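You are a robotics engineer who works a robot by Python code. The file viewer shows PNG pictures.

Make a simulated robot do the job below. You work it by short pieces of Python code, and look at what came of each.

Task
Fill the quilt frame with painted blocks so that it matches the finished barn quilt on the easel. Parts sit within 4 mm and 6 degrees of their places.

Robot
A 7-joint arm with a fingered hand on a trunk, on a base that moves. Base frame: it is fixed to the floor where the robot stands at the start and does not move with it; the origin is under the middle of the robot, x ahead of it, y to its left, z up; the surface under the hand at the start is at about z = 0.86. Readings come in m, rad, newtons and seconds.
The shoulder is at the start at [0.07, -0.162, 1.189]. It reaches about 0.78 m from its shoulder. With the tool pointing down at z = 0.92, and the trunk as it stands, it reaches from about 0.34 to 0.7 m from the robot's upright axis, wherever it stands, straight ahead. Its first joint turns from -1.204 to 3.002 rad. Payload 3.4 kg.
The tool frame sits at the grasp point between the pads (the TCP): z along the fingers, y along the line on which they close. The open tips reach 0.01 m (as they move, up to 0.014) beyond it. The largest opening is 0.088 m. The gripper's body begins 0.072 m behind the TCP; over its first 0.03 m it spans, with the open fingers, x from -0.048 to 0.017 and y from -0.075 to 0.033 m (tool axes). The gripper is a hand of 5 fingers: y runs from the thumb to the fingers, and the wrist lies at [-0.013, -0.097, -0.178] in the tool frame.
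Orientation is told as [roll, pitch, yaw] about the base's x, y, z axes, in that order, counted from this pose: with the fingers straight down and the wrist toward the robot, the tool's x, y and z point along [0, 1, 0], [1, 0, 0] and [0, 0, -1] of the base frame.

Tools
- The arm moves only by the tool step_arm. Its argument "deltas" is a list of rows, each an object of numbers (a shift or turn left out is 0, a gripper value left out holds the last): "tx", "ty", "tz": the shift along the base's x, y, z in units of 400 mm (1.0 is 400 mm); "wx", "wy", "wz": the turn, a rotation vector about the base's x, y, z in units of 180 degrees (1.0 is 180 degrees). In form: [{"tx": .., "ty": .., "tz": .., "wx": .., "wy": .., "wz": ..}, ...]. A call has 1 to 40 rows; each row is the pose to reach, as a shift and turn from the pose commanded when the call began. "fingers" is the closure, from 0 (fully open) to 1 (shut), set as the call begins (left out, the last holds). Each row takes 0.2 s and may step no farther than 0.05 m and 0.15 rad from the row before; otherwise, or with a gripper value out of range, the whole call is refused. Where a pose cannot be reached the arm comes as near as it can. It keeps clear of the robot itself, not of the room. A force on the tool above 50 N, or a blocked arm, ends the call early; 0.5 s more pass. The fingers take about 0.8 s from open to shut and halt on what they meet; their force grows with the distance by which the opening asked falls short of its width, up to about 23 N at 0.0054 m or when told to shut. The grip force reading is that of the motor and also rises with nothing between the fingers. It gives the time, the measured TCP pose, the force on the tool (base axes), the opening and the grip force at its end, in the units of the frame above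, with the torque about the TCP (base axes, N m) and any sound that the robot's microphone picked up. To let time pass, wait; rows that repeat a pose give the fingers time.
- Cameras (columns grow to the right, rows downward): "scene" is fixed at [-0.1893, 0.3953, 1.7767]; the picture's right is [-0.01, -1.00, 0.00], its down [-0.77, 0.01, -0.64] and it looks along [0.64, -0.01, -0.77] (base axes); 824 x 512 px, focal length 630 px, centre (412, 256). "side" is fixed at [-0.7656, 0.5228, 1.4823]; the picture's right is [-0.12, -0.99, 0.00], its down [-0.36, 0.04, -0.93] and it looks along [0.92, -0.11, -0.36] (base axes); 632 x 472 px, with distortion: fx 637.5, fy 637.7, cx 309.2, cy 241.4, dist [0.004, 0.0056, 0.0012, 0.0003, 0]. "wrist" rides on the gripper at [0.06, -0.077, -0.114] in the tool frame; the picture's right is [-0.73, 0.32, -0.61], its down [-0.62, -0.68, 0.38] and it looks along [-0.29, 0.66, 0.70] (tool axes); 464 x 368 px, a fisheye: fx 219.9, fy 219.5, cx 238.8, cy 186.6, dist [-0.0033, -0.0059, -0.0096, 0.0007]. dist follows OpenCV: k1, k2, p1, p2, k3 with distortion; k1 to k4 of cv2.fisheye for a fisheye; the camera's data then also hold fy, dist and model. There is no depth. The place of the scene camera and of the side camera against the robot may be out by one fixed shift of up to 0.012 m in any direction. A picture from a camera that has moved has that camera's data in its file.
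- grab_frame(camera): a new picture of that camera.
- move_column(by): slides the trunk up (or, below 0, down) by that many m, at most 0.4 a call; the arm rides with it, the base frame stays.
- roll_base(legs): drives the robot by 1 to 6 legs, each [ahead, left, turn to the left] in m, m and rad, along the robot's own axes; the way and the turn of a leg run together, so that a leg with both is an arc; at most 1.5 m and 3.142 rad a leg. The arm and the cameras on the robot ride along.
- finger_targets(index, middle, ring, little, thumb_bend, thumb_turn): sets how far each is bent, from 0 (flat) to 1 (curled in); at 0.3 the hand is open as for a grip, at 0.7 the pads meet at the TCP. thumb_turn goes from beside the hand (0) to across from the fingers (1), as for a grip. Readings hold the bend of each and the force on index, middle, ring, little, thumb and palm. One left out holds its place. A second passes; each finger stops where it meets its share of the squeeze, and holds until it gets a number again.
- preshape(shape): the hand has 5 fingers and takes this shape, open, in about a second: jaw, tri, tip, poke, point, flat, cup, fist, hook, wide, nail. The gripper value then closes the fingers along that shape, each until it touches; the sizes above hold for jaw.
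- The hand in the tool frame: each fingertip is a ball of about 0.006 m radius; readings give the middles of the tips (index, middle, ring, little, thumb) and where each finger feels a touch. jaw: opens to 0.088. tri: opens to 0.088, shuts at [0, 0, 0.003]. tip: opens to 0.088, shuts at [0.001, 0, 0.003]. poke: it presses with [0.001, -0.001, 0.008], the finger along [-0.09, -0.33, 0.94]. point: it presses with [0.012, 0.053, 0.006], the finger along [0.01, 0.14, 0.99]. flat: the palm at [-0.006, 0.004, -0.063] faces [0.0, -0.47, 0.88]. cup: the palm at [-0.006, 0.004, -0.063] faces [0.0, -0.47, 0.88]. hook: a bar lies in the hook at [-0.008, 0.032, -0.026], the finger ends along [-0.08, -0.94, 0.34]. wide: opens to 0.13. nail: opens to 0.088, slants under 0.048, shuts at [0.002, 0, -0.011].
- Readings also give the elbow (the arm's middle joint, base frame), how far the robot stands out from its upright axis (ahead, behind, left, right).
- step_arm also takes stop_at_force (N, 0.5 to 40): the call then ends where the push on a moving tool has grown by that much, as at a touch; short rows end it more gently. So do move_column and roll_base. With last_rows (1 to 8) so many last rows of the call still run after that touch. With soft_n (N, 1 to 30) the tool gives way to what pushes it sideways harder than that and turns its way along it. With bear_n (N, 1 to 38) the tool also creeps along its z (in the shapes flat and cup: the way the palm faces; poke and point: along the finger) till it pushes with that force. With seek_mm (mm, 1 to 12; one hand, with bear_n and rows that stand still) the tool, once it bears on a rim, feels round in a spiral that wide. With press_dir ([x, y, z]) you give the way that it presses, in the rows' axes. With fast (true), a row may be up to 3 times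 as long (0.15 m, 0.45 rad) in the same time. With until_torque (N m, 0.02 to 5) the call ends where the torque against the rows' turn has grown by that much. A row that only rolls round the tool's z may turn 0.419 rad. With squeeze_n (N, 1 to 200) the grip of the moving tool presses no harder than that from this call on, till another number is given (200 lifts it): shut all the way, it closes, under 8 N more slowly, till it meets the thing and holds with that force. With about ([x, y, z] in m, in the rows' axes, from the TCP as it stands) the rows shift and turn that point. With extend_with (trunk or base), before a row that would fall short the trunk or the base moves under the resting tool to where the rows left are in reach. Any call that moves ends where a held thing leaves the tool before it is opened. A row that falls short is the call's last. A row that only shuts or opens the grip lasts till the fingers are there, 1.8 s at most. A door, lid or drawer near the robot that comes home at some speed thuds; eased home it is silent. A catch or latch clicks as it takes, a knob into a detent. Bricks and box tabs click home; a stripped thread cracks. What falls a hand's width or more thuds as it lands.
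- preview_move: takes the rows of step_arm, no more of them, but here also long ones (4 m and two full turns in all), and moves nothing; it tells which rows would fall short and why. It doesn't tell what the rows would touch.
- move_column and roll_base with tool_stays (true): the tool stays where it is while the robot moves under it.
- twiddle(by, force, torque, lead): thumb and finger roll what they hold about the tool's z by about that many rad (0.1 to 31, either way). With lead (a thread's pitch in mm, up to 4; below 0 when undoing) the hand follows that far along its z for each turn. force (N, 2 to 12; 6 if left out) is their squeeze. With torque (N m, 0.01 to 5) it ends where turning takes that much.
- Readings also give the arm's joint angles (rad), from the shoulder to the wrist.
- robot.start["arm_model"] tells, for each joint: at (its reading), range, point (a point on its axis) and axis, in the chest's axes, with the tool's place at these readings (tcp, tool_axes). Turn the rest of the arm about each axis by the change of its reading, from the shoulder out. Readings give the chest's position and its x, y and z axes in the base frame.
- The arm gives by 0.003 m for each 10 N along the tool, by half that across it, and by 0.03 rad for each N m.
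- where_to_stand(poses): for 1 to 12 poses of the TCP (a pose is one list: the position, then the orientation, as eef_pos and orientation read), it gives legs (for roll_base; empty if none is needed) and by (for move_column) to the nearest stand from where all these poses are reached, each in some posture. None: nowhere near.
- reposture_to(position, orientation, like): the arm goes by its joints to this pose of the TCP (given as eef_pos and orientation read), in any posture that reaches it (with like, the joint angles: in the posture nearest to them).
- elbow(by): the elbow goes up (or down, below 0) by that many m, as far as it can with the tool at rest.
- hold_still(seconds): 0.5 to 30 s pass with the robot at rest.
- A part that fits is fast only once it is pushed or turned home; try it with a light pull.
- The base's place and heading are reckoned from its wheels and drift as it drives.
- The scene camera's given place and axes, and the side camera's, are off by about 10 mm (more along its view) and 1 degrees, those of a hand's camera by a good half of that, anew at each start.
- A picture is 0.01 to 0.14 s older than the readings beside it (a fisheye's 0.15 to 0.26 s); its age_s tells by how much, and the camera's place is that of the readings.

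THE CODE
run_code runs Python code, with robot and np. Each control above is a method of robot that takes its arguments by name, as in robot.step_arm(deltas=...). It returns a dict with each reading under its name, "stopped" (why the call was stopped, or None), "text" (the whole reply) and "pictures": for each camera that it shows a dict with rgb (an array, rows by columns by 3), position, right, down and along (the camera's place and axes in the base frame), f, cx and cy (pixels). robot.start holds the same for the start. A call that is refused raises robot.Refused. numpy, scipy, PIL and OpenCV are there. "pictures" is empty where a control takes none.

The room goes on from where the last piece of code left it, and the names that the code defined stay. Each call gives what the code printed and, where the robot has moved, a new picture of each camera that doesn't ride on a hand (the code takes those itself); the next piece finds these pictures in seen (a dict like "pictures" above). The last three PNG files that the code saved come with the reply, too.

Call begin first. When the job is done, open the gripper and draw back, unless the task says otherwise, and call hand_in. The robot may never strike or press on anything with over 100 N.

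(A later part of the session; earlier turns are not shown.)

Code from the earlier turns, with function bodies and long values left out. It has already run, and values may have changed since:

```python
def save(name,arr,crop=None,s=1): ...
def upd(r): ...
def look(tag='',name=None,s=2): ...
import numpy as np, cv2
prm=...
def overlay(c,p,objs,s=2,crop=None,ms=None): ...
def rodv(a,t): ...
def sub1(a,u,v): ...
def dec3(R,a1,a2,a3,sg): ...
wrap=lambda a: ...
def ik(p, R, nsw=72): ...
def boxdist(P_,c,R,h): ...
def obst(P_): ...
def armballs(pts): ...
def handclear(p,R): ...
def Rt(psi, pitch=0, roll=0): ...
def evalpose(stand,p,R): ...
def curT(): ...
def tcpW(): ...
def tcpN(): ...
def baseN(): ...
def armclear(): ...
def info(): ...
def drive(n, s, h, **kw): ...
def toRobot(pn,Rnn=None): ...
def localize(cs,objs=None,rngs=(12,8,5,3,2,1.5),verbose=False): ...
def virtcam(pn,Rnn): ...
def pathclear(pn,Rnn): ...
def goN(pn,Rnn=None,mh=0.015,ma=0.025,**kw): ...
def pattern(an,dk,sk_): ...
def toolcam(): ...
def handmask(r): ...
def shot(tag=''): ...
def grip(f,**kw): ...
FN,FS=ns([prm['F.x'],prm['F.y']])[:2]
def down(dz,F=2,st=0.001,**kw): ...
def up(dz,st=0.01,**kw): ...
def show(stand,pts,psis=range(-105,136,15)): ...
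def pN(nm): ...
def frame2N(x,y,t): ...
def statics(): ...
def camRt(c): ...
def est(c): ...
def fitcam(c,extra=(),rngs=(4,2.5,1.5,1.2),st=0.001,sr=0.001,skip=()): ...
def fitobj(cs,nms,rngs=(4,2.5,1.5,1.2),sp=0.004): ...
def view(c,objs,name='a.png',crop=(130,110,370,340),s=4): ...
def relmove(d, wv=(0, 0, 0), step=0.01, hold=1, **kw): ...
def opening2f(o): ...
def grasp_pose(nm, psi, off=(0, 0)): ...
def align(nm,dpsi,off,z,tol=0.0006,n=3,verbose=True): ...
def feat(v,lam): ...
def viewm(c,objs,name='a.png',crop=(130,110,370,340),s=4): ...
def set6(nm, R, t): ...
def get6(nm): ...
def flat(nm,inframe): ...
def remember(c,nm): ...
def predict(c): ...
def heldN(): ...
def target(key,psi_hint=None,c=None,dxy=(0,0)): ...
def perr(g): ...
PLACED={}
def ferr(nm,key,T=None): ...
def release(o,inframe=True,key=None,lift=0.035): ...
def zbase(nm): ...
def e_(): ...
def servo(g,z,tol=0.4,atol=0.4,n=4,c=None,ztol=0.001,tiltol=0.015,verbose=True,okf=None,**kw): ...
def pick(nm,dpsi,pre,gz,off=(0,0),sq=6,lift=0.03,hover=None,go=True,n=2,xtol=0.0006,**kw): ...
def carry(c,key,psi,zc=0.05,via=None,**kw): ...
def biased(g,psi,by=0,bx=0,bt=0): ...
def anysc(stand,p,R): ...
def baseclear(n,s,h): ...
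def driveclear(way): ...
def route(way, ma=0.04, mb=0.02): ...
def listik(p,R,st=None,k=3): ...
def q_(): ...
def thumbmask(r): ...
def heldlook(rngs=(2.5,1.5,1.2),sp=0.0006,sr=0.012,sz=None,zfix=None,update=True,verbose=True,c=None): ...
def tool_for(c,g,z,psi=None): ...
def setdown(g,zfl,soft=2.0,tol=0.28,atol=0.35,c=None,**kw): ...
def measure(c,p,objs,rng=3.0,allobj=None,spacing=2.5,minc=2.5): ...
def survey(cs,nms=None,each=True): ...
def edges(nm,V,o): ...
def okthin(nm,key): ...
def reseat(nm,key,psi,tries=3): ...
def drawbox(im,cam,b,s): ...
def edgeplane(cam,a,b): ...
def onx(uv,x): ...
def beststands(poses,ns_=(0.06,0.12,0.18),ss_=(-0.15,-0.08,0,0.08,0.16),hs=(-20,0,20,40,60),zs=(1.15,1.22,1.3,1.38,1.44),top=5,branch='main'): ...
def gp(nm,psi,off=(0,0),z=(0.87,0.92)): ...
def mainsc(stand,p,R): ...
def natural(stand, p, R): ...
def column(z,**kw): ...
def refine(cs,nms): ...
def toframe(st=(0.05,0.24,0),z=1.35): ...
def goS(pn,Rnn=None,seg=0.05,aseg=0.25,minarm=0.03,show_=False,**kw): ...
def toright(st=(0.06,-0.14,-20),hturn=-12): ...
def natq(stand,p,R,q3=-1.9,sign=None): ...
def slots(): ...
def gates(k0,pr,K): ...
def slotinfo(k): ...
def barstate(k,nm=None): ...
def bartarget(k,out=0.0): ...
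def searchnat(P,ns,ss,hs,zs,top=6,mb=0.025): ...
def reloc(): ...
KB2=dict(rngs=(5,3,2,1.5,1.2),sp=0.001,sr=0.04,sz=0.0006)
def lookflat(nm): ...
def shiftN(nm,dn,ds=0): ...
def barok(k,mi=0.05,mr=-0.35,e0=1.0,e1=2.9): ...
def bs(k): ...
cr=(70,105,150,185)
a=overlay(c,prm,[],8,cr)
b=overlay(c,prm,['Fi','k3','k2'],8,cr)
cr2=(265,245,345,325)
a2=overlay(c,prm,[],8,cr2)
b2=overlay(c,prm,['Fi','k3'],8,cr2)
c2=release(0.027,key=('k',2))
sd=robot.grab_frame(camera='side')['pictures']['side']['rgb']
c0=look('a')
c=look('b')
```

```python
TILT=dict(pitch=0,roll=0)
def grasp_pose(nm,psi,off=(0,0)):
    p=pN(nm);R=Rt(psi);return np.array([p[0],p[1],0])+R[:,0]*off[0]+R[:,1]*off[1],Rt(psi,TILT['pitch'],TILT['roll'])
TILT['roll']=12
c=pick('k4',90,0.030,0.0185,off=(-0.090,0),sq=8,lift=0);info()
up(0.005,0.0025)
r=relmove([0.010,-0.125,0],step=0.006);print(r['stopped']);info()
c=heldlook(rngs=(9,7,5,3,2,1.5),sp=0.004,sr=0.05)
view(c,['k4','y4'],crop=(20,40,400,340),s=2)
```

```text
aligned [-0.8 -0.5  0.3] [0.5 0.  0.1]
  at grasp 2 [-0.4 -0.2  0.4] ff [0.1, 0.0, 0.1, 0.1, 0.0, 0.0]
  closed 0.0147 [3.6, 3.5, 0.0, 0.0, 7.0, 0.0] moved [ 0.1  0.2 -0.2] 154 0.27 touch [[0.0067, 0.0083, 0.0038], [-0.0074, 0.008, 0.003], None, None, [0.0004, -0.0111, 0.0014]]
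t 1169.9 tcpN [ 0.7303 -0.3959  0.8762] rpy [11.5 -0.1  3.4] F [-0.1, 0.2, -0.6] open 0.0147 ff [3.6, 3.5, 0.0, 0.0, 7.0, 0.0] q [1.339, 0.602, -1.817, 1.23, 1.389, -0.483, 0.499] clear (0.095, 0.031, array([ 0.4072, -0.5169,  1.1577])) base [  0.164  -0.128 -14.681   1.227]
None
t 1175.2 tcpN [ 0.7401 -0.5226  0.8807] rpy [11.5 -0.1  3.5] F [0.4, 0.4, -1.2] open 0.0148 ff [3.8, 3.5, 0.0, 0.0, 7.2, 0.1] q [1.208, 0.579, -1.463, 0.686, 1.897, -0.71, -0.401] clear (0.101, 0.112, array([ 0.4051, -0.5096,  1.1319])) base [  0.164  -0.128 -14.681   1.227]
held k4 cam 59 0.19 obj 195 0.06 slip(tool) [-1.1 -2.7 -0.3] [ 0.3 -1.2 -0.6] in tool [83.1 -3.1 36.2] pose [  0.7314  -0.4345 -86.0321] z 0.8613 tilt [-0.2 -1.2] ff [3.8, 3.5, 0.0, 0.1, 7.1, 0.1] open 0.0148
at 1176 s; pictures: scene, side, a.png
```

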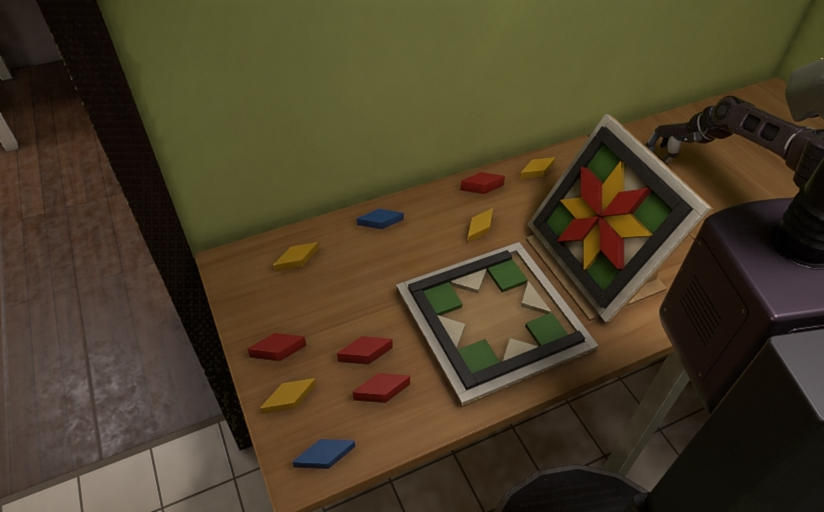

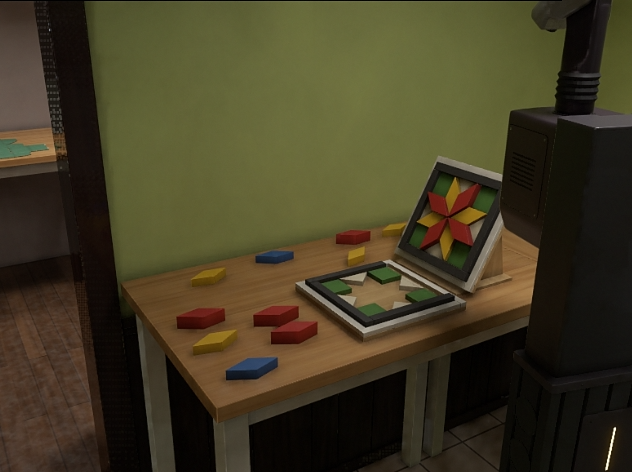

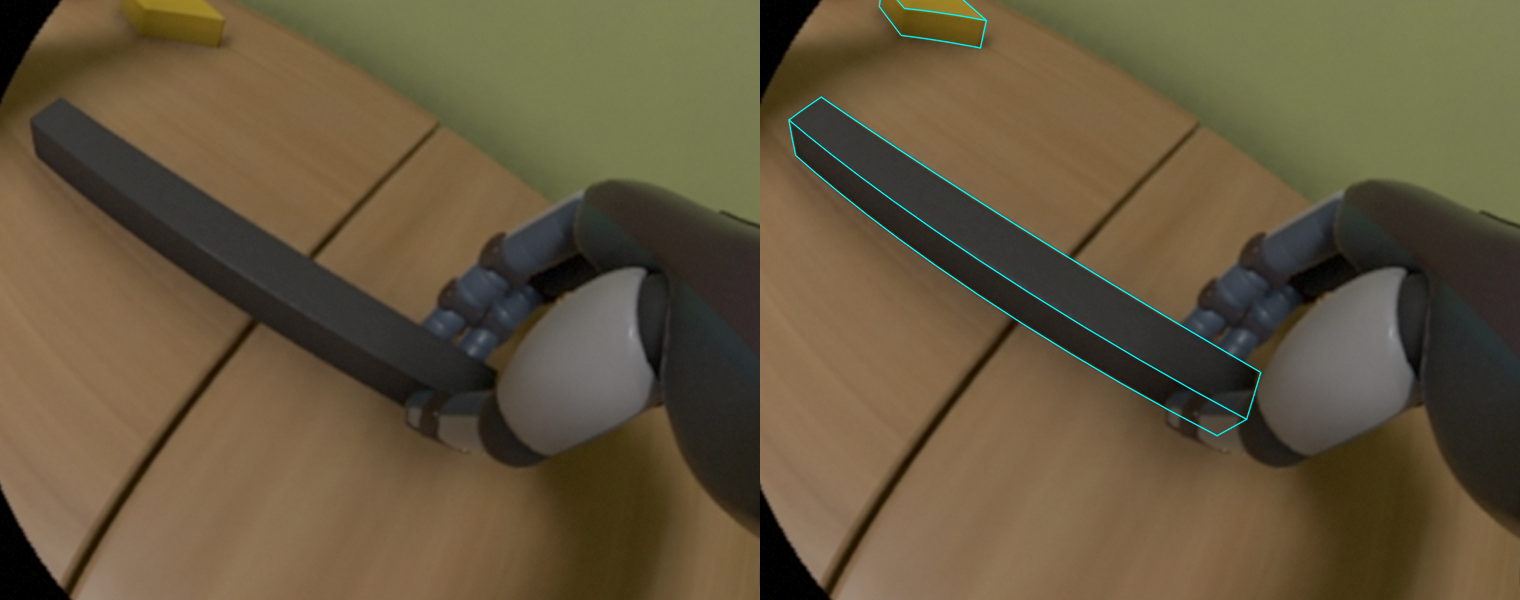

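```python
r=down(0.0045,2.0,0.0015);print(r['stopped'])
c=heldlook(rngs=(4,3,2,1.5),sp=0.002,sr=0.05)
grip(1.0,squeeze_n=3.0)
c2=release(0.032,inframe=False,lift=0.04);print(pN('k4'))
TILT['roll']=0
c=pick('k4',90,0.036,0.0200,sq=8,lift=0.03);info()
view(c,['k4','y4'],crop=(20,40,400,340),s=2)
```

```text
None
held k4 cam 53 0.21 obj 196 0.05 slip(tool) [ 0.3  0.2 -1.4] [-0.2  0.9 -0. ] in tool [83.4 -2.9 34.9] pose [  0.7311  -0.4348 -85.9527] z 0.8601 tilt [-0.  -0.2] ff [3.9, 3.6, 0.0, 0.0, 7.2, 0.1] open 0.0148
  released ff [0.1, 0.1, 0.1, 0.0, 0.1, 0.0] open 0.0324
  shift on release [1.   2.11 0.1 ] after lift [1.38 1.64 0.1 ] 211 0.08
[  0.7325  -0.4332 -85.8554]
  aligned [ 0.1 -0.5 -0.7] [ 0.3 -0.1 -0.1]
  at grasp 5 [-0.2  0.3 -0.3] ff [0.0, 0.1, 0.0, 0.0, 0.1, 0.0]
  closed 0.0142 [2.9, 4.9, 0.0, 0.0, 7.4, 0.0] moved [-0.2 -0.2 -0.9] 142 0.21 touch [[0.0076, 0.009, 0.0032], [-0.0073, 0.0092, 0.0029], None, None, [0.0008, -0.0097, 0.0033]]
held k4 cam 109 0.14 obj 133 0.15 slip(tool) [ 0.6 -0.5 -0.2] [-0.   1.5 -0.3] in tool [ 0.2 -0.4 19.7] pose [  0.7308  -0.434  -86.5145] z 0.8889 tilt [0.  1.6] ff [3.1, 4.6, 0.0, 0.0, 7.7, 0.0] open 0.0148
t 1200.3 tcpN [ 0.7314 -0.4341  0.9091] rpy [-0.3  0.1  4.2] F [0.0, 0.2, -0.4] open 0.0148 ff [3.1, 4.6, 0.0, 0.0, 7.7, 0.0] q [1.452, 0.635, -1.88, 1.311, 1.185, -0.604, 0.613] clear (0.097, 0.05, array([ 0.405 , -0.5261,  1.1868])) base [  0.164  -0.128 -14.681   1.227]
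at 1200 s; pictures: scene, side, a.png
```

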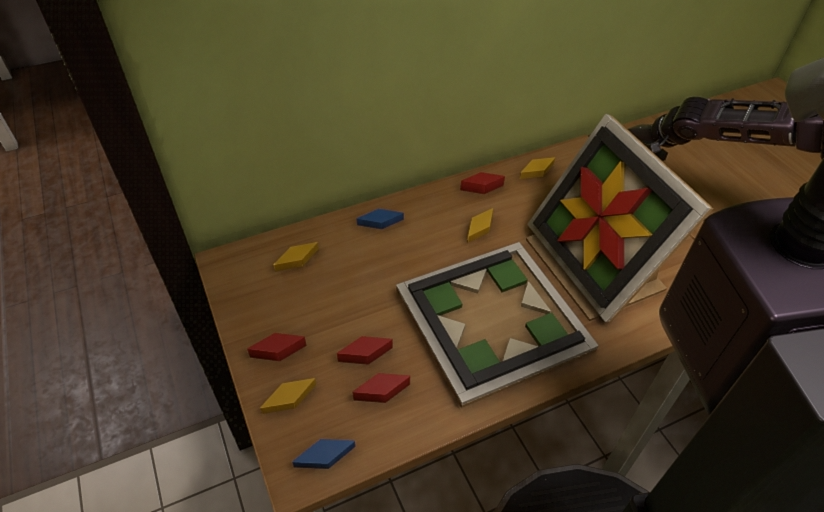

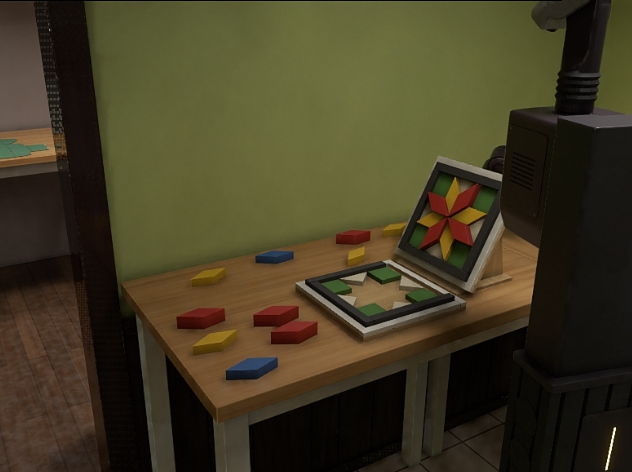

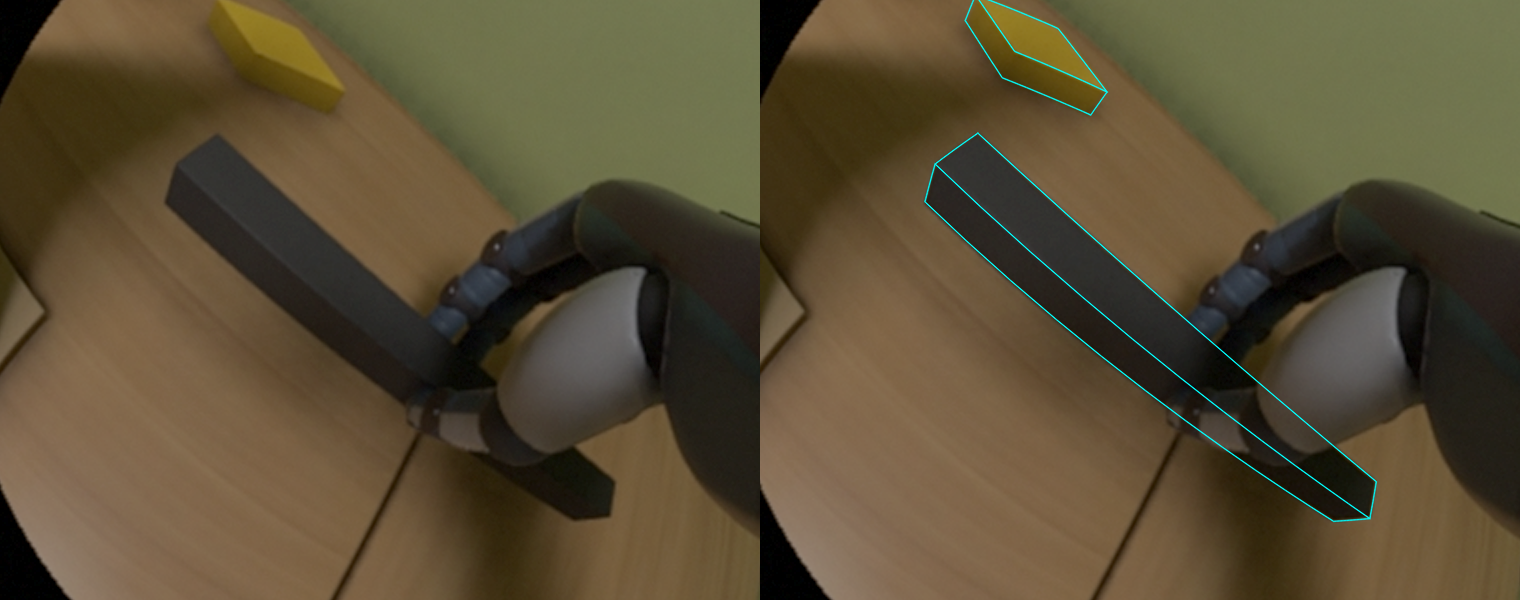

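```python
goS((0.725,-0.47,0.97),Rt(0))
c=toframe((0.05,0.28,0),1.36)
goS((0.52,0.0,1.0),Rt(-35))
route([(0.055,0.45,0),(0.055,0.45,10)])
c=reloc()
goS((FN+0.01,FS-0.03,0.96),Rt(-90),show_=True)
c=reloc();ca=heldlook(**KB2)
view(ca,['k4']+list(PLACED),crop=(20,40,400,340),s=2)
```

```text
[ 1.57  0.74 -1.85  1.38  1.28 -0.71  0.57] (0.139, 0.08, array([ 0.384 , -0.5484,  1.2217]))
[ 1.7   1.17 -1.85  2.18  1.   -0.97  0.95] (0.291, 0.176, array([ 0.2637, -0.6069,  1.4456]))
route clearance -0.009 0.05 tcp z 1.225
stand 64 [np.float64(0.0031), np.float64(0.0231), np.float64(0.0497)] med 0.137 n 908 inl 0.95
stand 64 [np.float64(0.0026), np.float64(0.0232), np.float64(0.0489)] med 0.201 n 876 inl 0.94
t 1218.7 tcpN [0.5194 0.0631 1.0233] rpy [ 0.  -0.2  5.1] F [0.7, -0.6, 0.1] open 0.015 ff [2.9, 5.0, 0.0, 0.1, 7.8, 0.0] q [1.353, 1.094, -1.901, 2.026, 0.532, -0.862, 1.318] clear (0.216, 0.224, array([ 0.2768, -0.1435,  1.3143])) base [ 0.05   0.279 -0.254  1.36 ]
held k4 cam 870 0.18 obj 131 0.14 slip(tool) [-1.1 -0.2 -0.3] [-0.  -1.1  0.4] in tool [-0.9 -0.7 19.4] pose [  0.5192   0.0618 -86.0544] z 1.004 tilt [0.3 0.7] ff [2.9, 5.3, 0.0, 0.0, 8.0, 0.0] open 0.015
   [ 1.24  1.04 -1.82  1.95  0.5  -1.26  1.86] (0.205, 0.15, array([ 0.284 , -0.1349,  1.2934]))
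route clearance 0.063 0.05 tcp z 1.0
stand 66 [np.float64(0.0045), np.float64(0.0261), np.float64(0.0535)] med 0.206 n 736 inl 0.94
t 1226.0 tcpN [0.5689 0.2596 0.9997] rpy [  0.   -0.2 -24.5] F [-0.3, -0.1, 0.2] open 0.0149 ff [3.1, 5.1, 0.0, 0.0, 8.2, 0.1] q [1.236, 1.045, -1.815, 1.946, 0.503, -1.262, 1.864] clear (0.339, 0.283, array([0.3607, 0.0837, 1.2944])) base [0.052 0.448 9.974 1.36 ]
   [ 1.19  1.11 -1.79  1.92  0.52 -1.3   1.96] (0.332, 0.291, array([0.3444, 0.0694, 1.2944]))
   [ 1.15  1.17 -1.76  1.86  0.56 -1.3   2.03] (0.326, 0.297, array([0.3296, 0.0577, 1.2951]))
   [ 1.17  1.21 -1.79  1.79  0.63 -1.31  2.12] (0.324, 0.25, array([0.321 , 0.05  , 1.2988]))
   [ 1.13  1.25 -1.76  1.69  0.69 -1.29  2.17] (0.318, 0.201, array([0.3098, 0.0428, 1.2993]))
   [ 1.1   1.25 -1.73  1.54  0.78 -1.28  2.19] (0.305, 0.155, array([0.3081, 0.0418, 1.2972]))
   [ 1.1   1.24 -1.76  1.37  0.89 -1.24  2.22] (0.27, 0.111, array([0.3089, 0.0429, 1.2956]))
stand 66 [np.float64(0.0039), np.float64(0.0254), np.float64(0.0516)] med 0.213 n 761 inl 0.91
t 1234.1 tcpN [ 0.5271 -0.0144  0.9586] rpy [  0.1   0.1 -90.4] F [0.2, 0.2, -0.6] open 0.0149 ff [3.1, 5.0, 0.1, 0.0, 8.1, 0.0] q [1.101, 1.244, -1.758, 1.37, 0.892, -1.239, 2.22] clear (0.27, 0.111, array([0.3081, 0.043 , 1.2956])) base [0.052 0.448 9.869 1.358]
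held k4 cam 764 0.21 obj 128 0.14 slip(tool) [0.1 0.1 0.1] [ 0.5 -0.1  1. ] in tool [-0.8 -0.6 19.5] pose [   0.5253   -0.0131 -182.3786] z 0.9394 tilt [-0.2  0.5] ff [3.1, 5.0, 0.0, 0.0, 8.1, 0.0] open 0.0149
at 1235 s; pictures: scene, side, a.png
```

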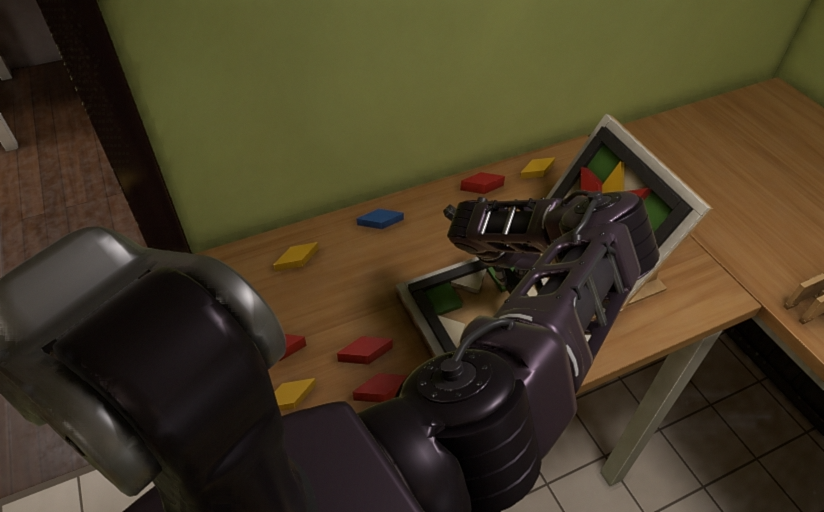

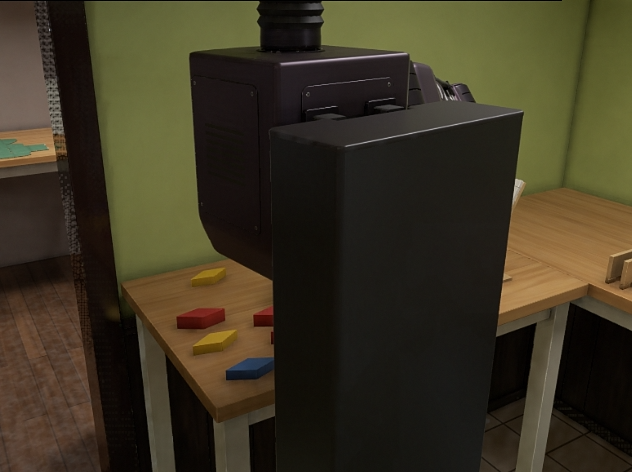

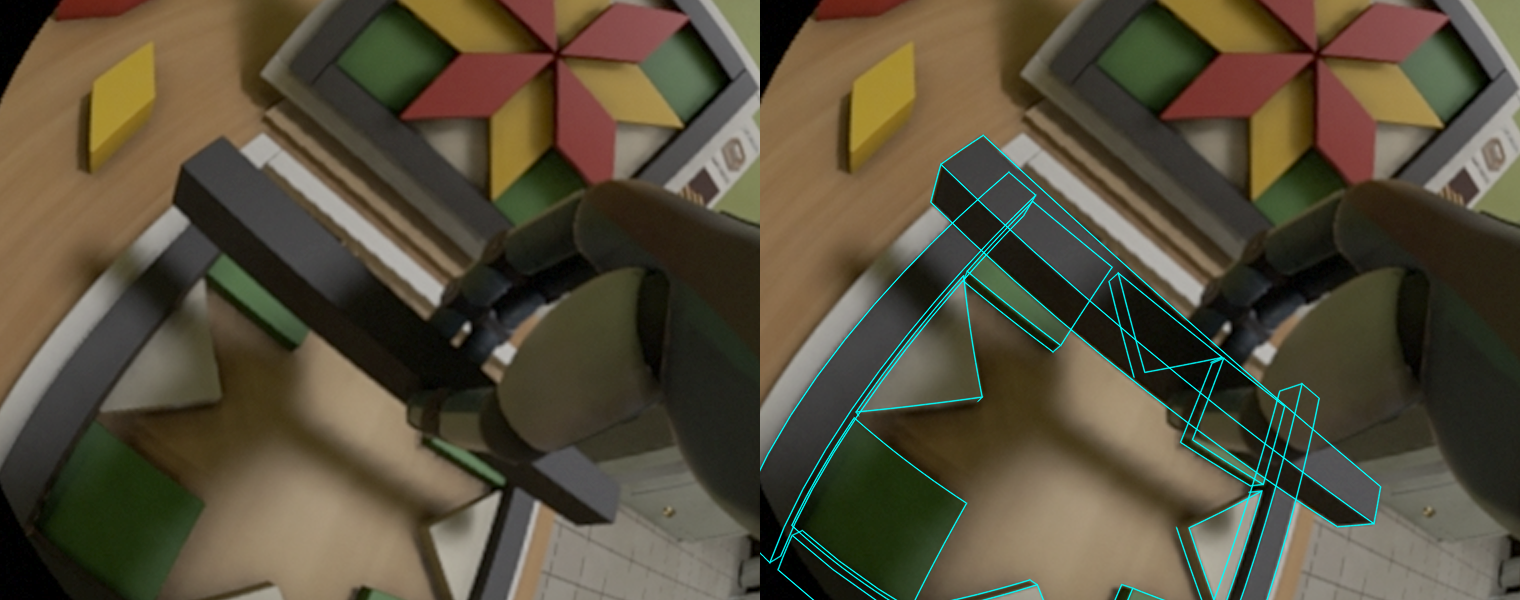

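```python
goS((FN-0.05,FS-0.108,0.94),Rt(-88),show_=True);ca=heldlook(**KB2)
goS((FN+0.01,FS-0.108,0.935),Rt(-88),show_=True);cb=heldlook(**KB2)
nms=['g2','t4','g3','k1','k3']
for c_ in(ca,cb):
    predict(c_);survey([c_],nms=nms,each=False);slots()
view(cb,['k4']+list(PLACED),crop=(20,40,400,368),s=2)
```

```text
[ 1.06  1.3  -1.76  1.36  0.88 -1.15  2.19] (0.243, 0.084, array([0.2922, 0.0336, 1.2995]))
   [ 1.01  1.35 -1.77  1.35  0.87 -1.06  2.18] (0.218, 0.059, array([0.2797, 0.0271, 1.3014]))
   [ 0.96  1.39 -1.78  1.32  0.86 -0.98  2.16] (0.192, 0.032, array([0.2666, 0.0207, 1.305 ]))
held k4 cam 561 0.21 obj 148 0.18 slip(tool) [-0.5 -0.2 -0.6] [-0.7  0.5 -0.3] in tool [-1.2 -0.8 18.9] pose [   0.4632   -0.0929 -180.1352] z 0.9215 tilt [0.8 1. ] ff [3.2, 5.0, 0.0, 0.0, 8.0, 0.0] open 0.0149
   [ 0.97  1.3  -1.76  1.16  0.92 -0.96  2.07] (0.188, 0.028, array([0.2881, 0.0336, 1.2909]))
   [ 0.99  1.18 -1.75  0.98  1.   -0.94  1.97] (0.191, 0.029, array([0.3136, 0.0531, 1.2798]))
held k4 cam 579 0.39 obj 144 0.11 slip(tool) [0.2 0.2 0.4] [ 0.3 -0.4  0.3] in tool [-1.  -0.6 19.3] pose [   0.527    -0.0926 -179.9895] z 0.9158 tilt [0.3 0.7] ff [3.2, 5.1, 0.0, 0.0, 8.1, 0.1] open 0.0149
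g2 ('g', 3) [ 0.68 -0.48  0.16] sd [0.13 0.14]
t4 ('t', 3) [-0.37  0.31  0.28] sd [0.17 0.11]
g3 ('g', 2) [-0.08  0.01 -0.07] sd [0.22 0.18]
k1 ('k', 0) [0.18 0.4  0.11] sd [0.5  0.31]
k3 ('k', 2) [-0.59  0.98  0.11] sd [0.84 1.83]
slot 0 ['g1 1.34', 't2 0.99', 'g2 0.97']
slot 1 ['g1 1.90', 't1 2.14', 'g4 2.54']
slot 2 ['g3 1.61', 'g4 1.24', 't3 1.46']
slot 3 ['g2 1.17', 'g3 1.71', 't4 1.64']
g2 ('g', 3) [ 0.77 -0.75  0.19] sd [0.15 0.21]
t4 ('t', 3) [0.11 0.12 0.25] sd [0.27 0.16]
g3 ('g', 2) [ 0.44 -0.22  0.39] sd [0.33 0.27]
k1 ('k', 0) [ 0.74 -0.17 -0.01] sd [0.22 0.27]
k3 ('k', 2) [ 0.48  1.5  -0.06] sd [0.52 0.53]
slot 0 ['g1 1.34', 't2 0.99', 'g2 0.87']
slot 1 ['g1 1.90', 't1 2.14', 'g4 2.54']
slot 2 ['g3 1.99', 'g4 1.24', 't3 1.46']
slot 3 ['g2 0.89', 'g3 1.33', 't4 1.46']
at 1240 s; pictures: scene, side, a.png
```

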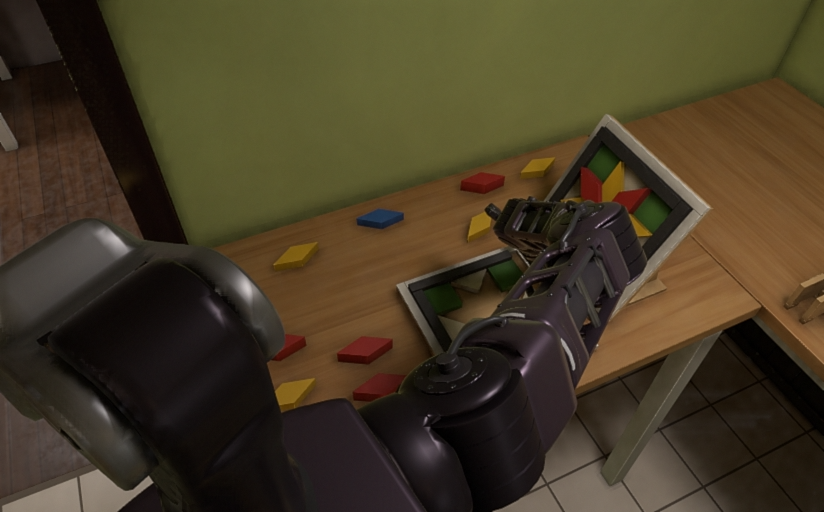

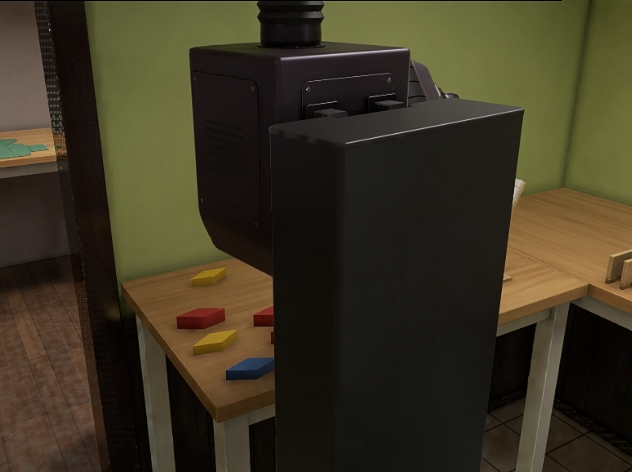

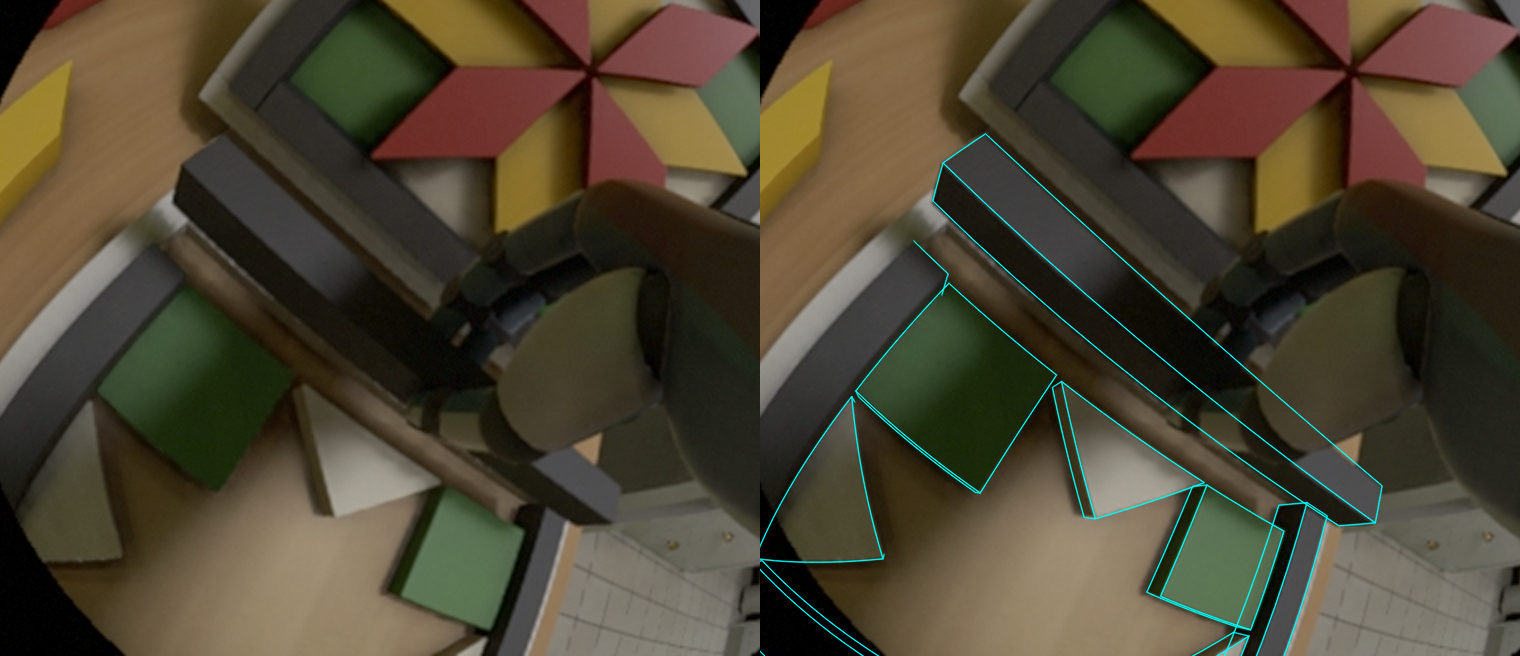

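```python
g=bartarget(3,0.2)
c,e=servo(g,prm['zf']+0.024,tol=0.5,atol=0.3,n=8,tiltol=0.008,**KB2);bs(3);info()
c,e=servo(g,prm['zf']+0.0130,n=16,tiltol=0.006,ztol=0.0007,okf=lambda:barok(3,0.35,-0.3),**KB2);bs(3)
view(c,['k4','g2','t4','g3'],crop=(80,90,350,320),s=3)
```

```text
servo 9 (-0.69 -0.88 1.91|0.5) (1.74 1.02 -2.01|-1.7) (-0.97 0.90 0.45|2.9) (0.46 0.77 -0.51|-1.3) (-0.70 -0.56 0.33|0.6) NOT CONVERGED tilt [1.2 0.5] F [-0.16, 0.18, -0.45] in tool [-1.8 -0.9 18.3]
   ends [inner,rim,z] [[0.59, 0.3, 25.56], [1.82, -0.93, 23.63]] endgap 2.5 ff [3.2, 4.9, 0.1, 0.0, 8.1, 0.0]
t 1249.2 tcpN [ 0.53   -0.0943  0.913 ] rpy [ -1.2  -0.4 -88.2] F [0.1, -0.2, -1.0] open 0.0149 ff [3.2, 4.9, 0.1, 0.0, 8.1, 0.0] q [0.935, 1.096, -1.738, 0.836, 1.033, -0.908, 1.922] clear (0.181, 0.022, array([0.3257, 0.0689, 1.2595])) base [0.052 0.448 9.869 1.363]
  servo 10 (-0.89 -0.15 -0.16|-0.3) (-0.40 -0.06 -0.30|-0.7) (-0.37 -0.89 -0.28|0.1) (-0.01 -0.90 0.19|-0.1) (0.09 -0.88 0.16|-0.1) (-0.25 0.07 0.06|-0.4) tilt [-0.3 -0.2] F [0.23, -0.01, -0.3] in tool [-0.7 -0.5 19.6]
   ends [inner,rim,z] [[0.46, 0.43, 12.19], [0.69, 0.19, 13.01]] endgap 2.09 ff [3.1, 4.9, 0.0, 0.0, 8.1, 0.1]
at 1260 s; pictures: scene, side, a.png
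```

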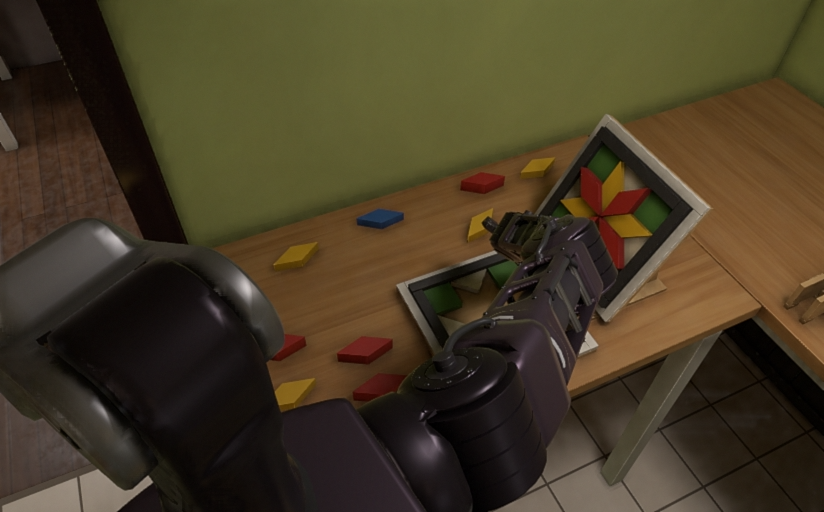

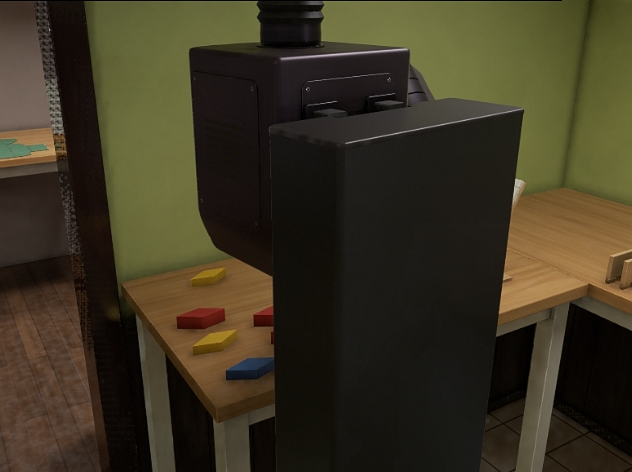

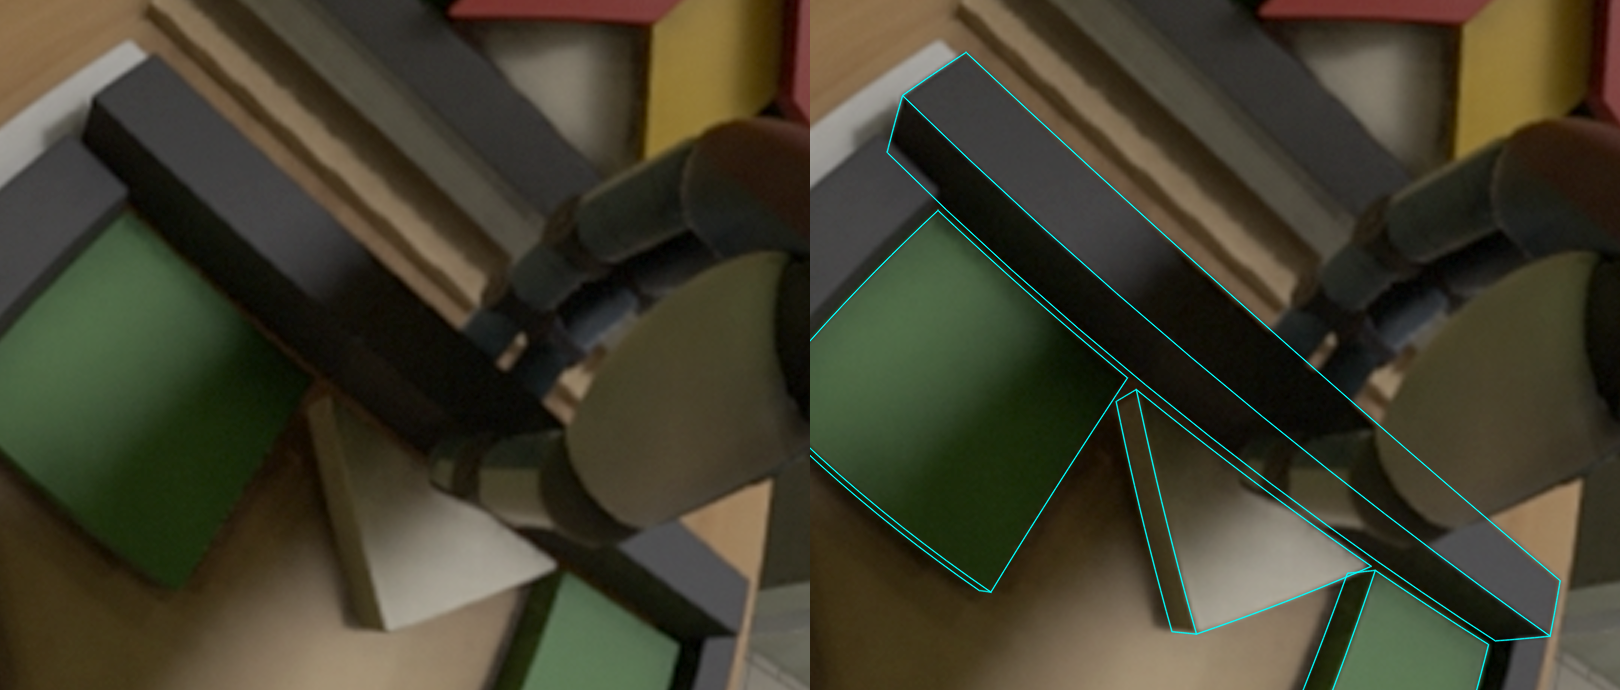

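```python
for dz in(0.003,0.003):
    r=down(dz,2.0,0.0015);print(r['stopped']);c=heldlook(**KB2);bs(3)
    if r['stopped']: break
info()
view(c,['k4'],crop=(80,90,350,320),s=3)
```

```text
None
held k4 cam 472 0.18 obj 90 0.08 slip(tool) [-0.   0.  -0.1] [-0.3  0.1  0. ] in tool [-0.8 -0.5 19.6] pose [   0.5283   -0.0907 -179.9039] z 0.8808 tilt [-0.1 -0.1] ff [3.2, 5.1, 0.1, 0.0, 8.0, 0.1] open 0.0149
   ends [inner,rim,z] [[-0.87, 1.75, 10.12], [-0.35, 1.23, 10.6]] endgap 1.69 ff [3.2, 5.1, 0.1, 0.0, 8.0, 0.1]
None
held k4 cam 495 0.21 obj 91 0.06 slip(tool) [ 0.2 -0.2  0.1] [ 1.1 -0.3  0.2] in tool [-0.5 -0.7 19.7] pose [   0.5284   -0.0912 -180.1227] z 0.8773 tilt [-1.2 -0.5] ff [2.6, 5.0, 0.1, 0.0, 7.8, 0.0] open 0.0139
   ends [inner,rim,z] [[-0.0, 0.89, 5.86], [-0.26, 1.15, 7.85]] endgap 1.6 ff [2.6, 5.0, 0.1, 0.0, 7.8, 0.0]
t 1262.1 tcpN [ 0.5302 -0.0925  0.8978] rpy [ -0.9  -0.  -87.6] F [-0.7, 0.3, -0.6] open 0.0139 ff [2.6, 5.0, 0.1, 0.0, 7.8, 0.0] q [0.888, 1.051, -1.723, 0.757, 1.056, -0.857, 1.899] clear (0.173, 0.021, array([0.3287, 0.0774, 1.2465])) base [0.052 0.448 9.869 1.363]
at 1262 s; pictures: scene, side, a.png
```

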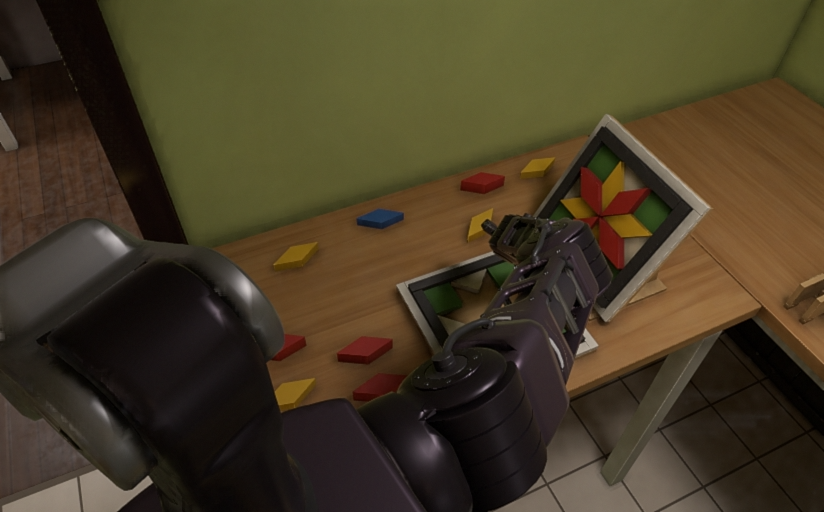

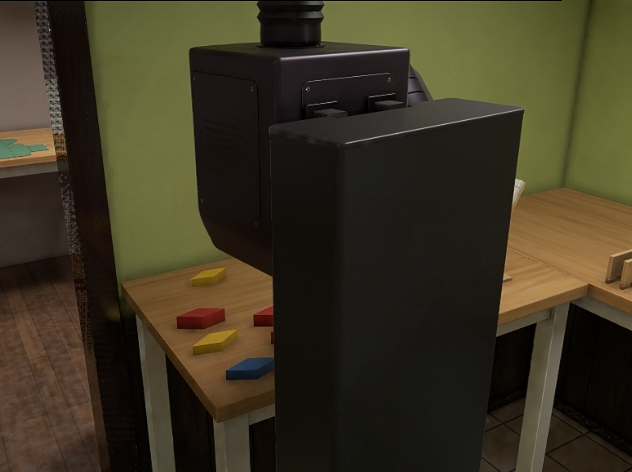

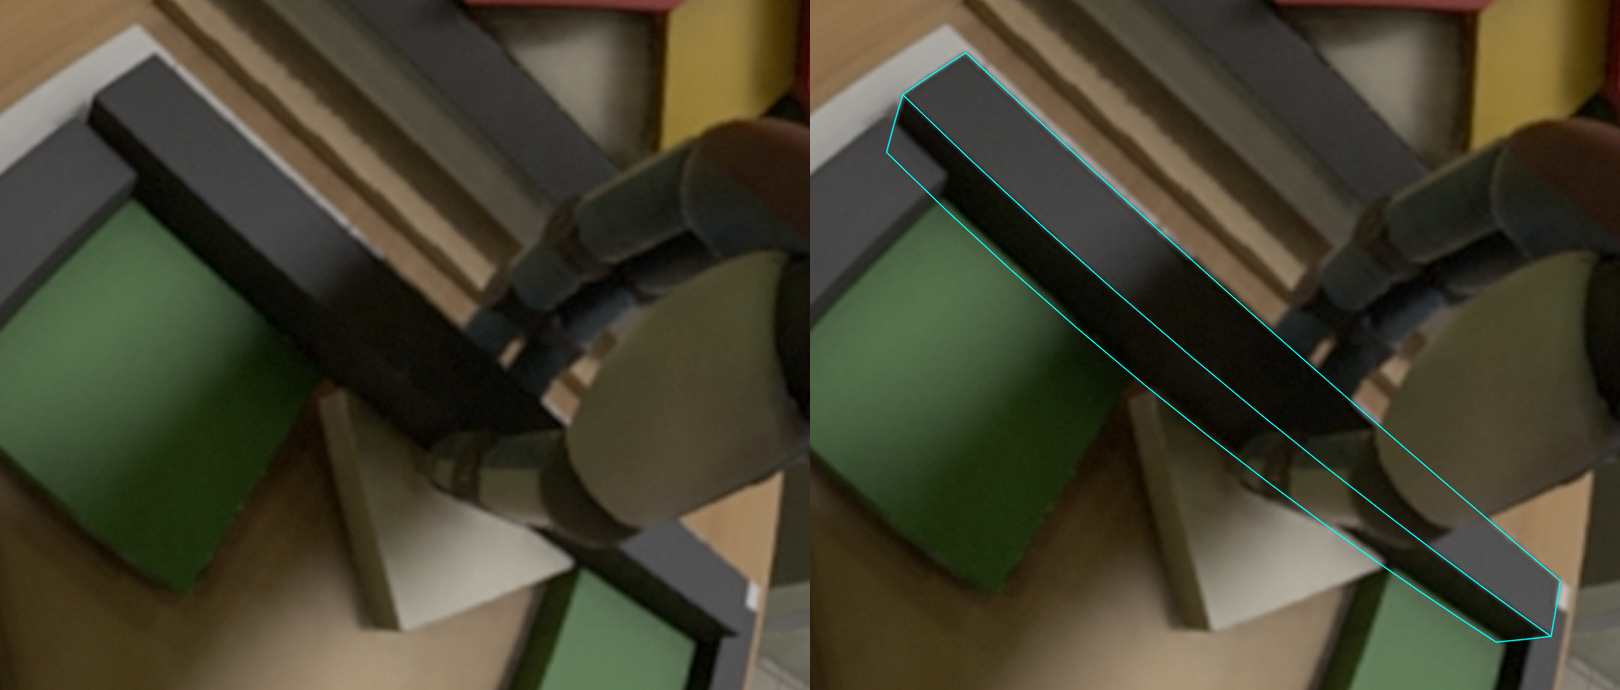

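```python
r=relmove([-0.0002,-0.0005,-0.003],step=0.0015,stop_at_force=2.0);print(r['stopped']);c=heldlook(**KB2);bs(3)
grip(1.0,squeeze_n=3.0);upd(robot.hold_still(seconds=0.6))
c=heldlook(**KB2);bs(3)
c2=release(0.026,key=('k',3));print(barstate(3,'k4'))
view(c2,list(PLACED),crop=(60,40,440,340),s=2)
```

```text
STOPPED: stopped in row 4: the force on the tool changed by as much as was asked; the commanded pose now lies on the row's line, as far along as the tool got
stopped in row 4: the force on the tool changed by as much as was asked; the commanded pose now lies on the row's line, as far along as the tool got
held k4 cam 489 0.17 obj 88 0.08 slip(tool) [ 0.3 -0.1 -0.1] [0.5 0.6 0.3] in tool [-0.3 -0.8 19.6] pose [   0.528    -0.0917 -180.4366] z 0.8741 tilt [-1.7  0. ] ff [2.6, 5.7, 0.0, 0.0, 9.4, 0.0] open 0.0146
   ends [inner,rim,z] [[1.07, -0.17, 3.78], [-0.36, 1.26, 3.61]] endgap 1.89 ff [2.6, 5.7, 0.0, 0.0, 9.4, 0.0]
held k4 cam 487 0.18 obj 87 0.07 slip(tool) [-0.6 -0.2  0.2] [-0.  -0.6 -0.2] in tool [-0.9 -1.  19.7] pose [   0.5275   -0.0913 -180.1938] z 0.8742 tilt [-1.6 -0.5] ff [0.7, 2.4, 0.0, 0.0, 4.0, 0.0] open 0.0155
   ends [inner,rim,z] [[0.26, 0.63, 2.83], [-0.25, 1.14, 4.8]] endgap 2.45 ff [0.7, 2.4, 0.0, 0.0, 4.0, 0.0]
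  released ff [0.0, 0.0, 0.0, 0.0, 0.2, 0.0] open 0.0249
  shift on release [ 0.26 -0.73 -0.05] after lift [ 0.35 -0.8  -0.03] 96 0.09
  error [-0.27 -0.61 -0.18]
(array([[ 1.12, -0.23,  0.  ],
       [ 0.48,  0.41,  0.  ]]), np.float64(2.09))
at 1270 s; pictures: scene, side, a.png
```

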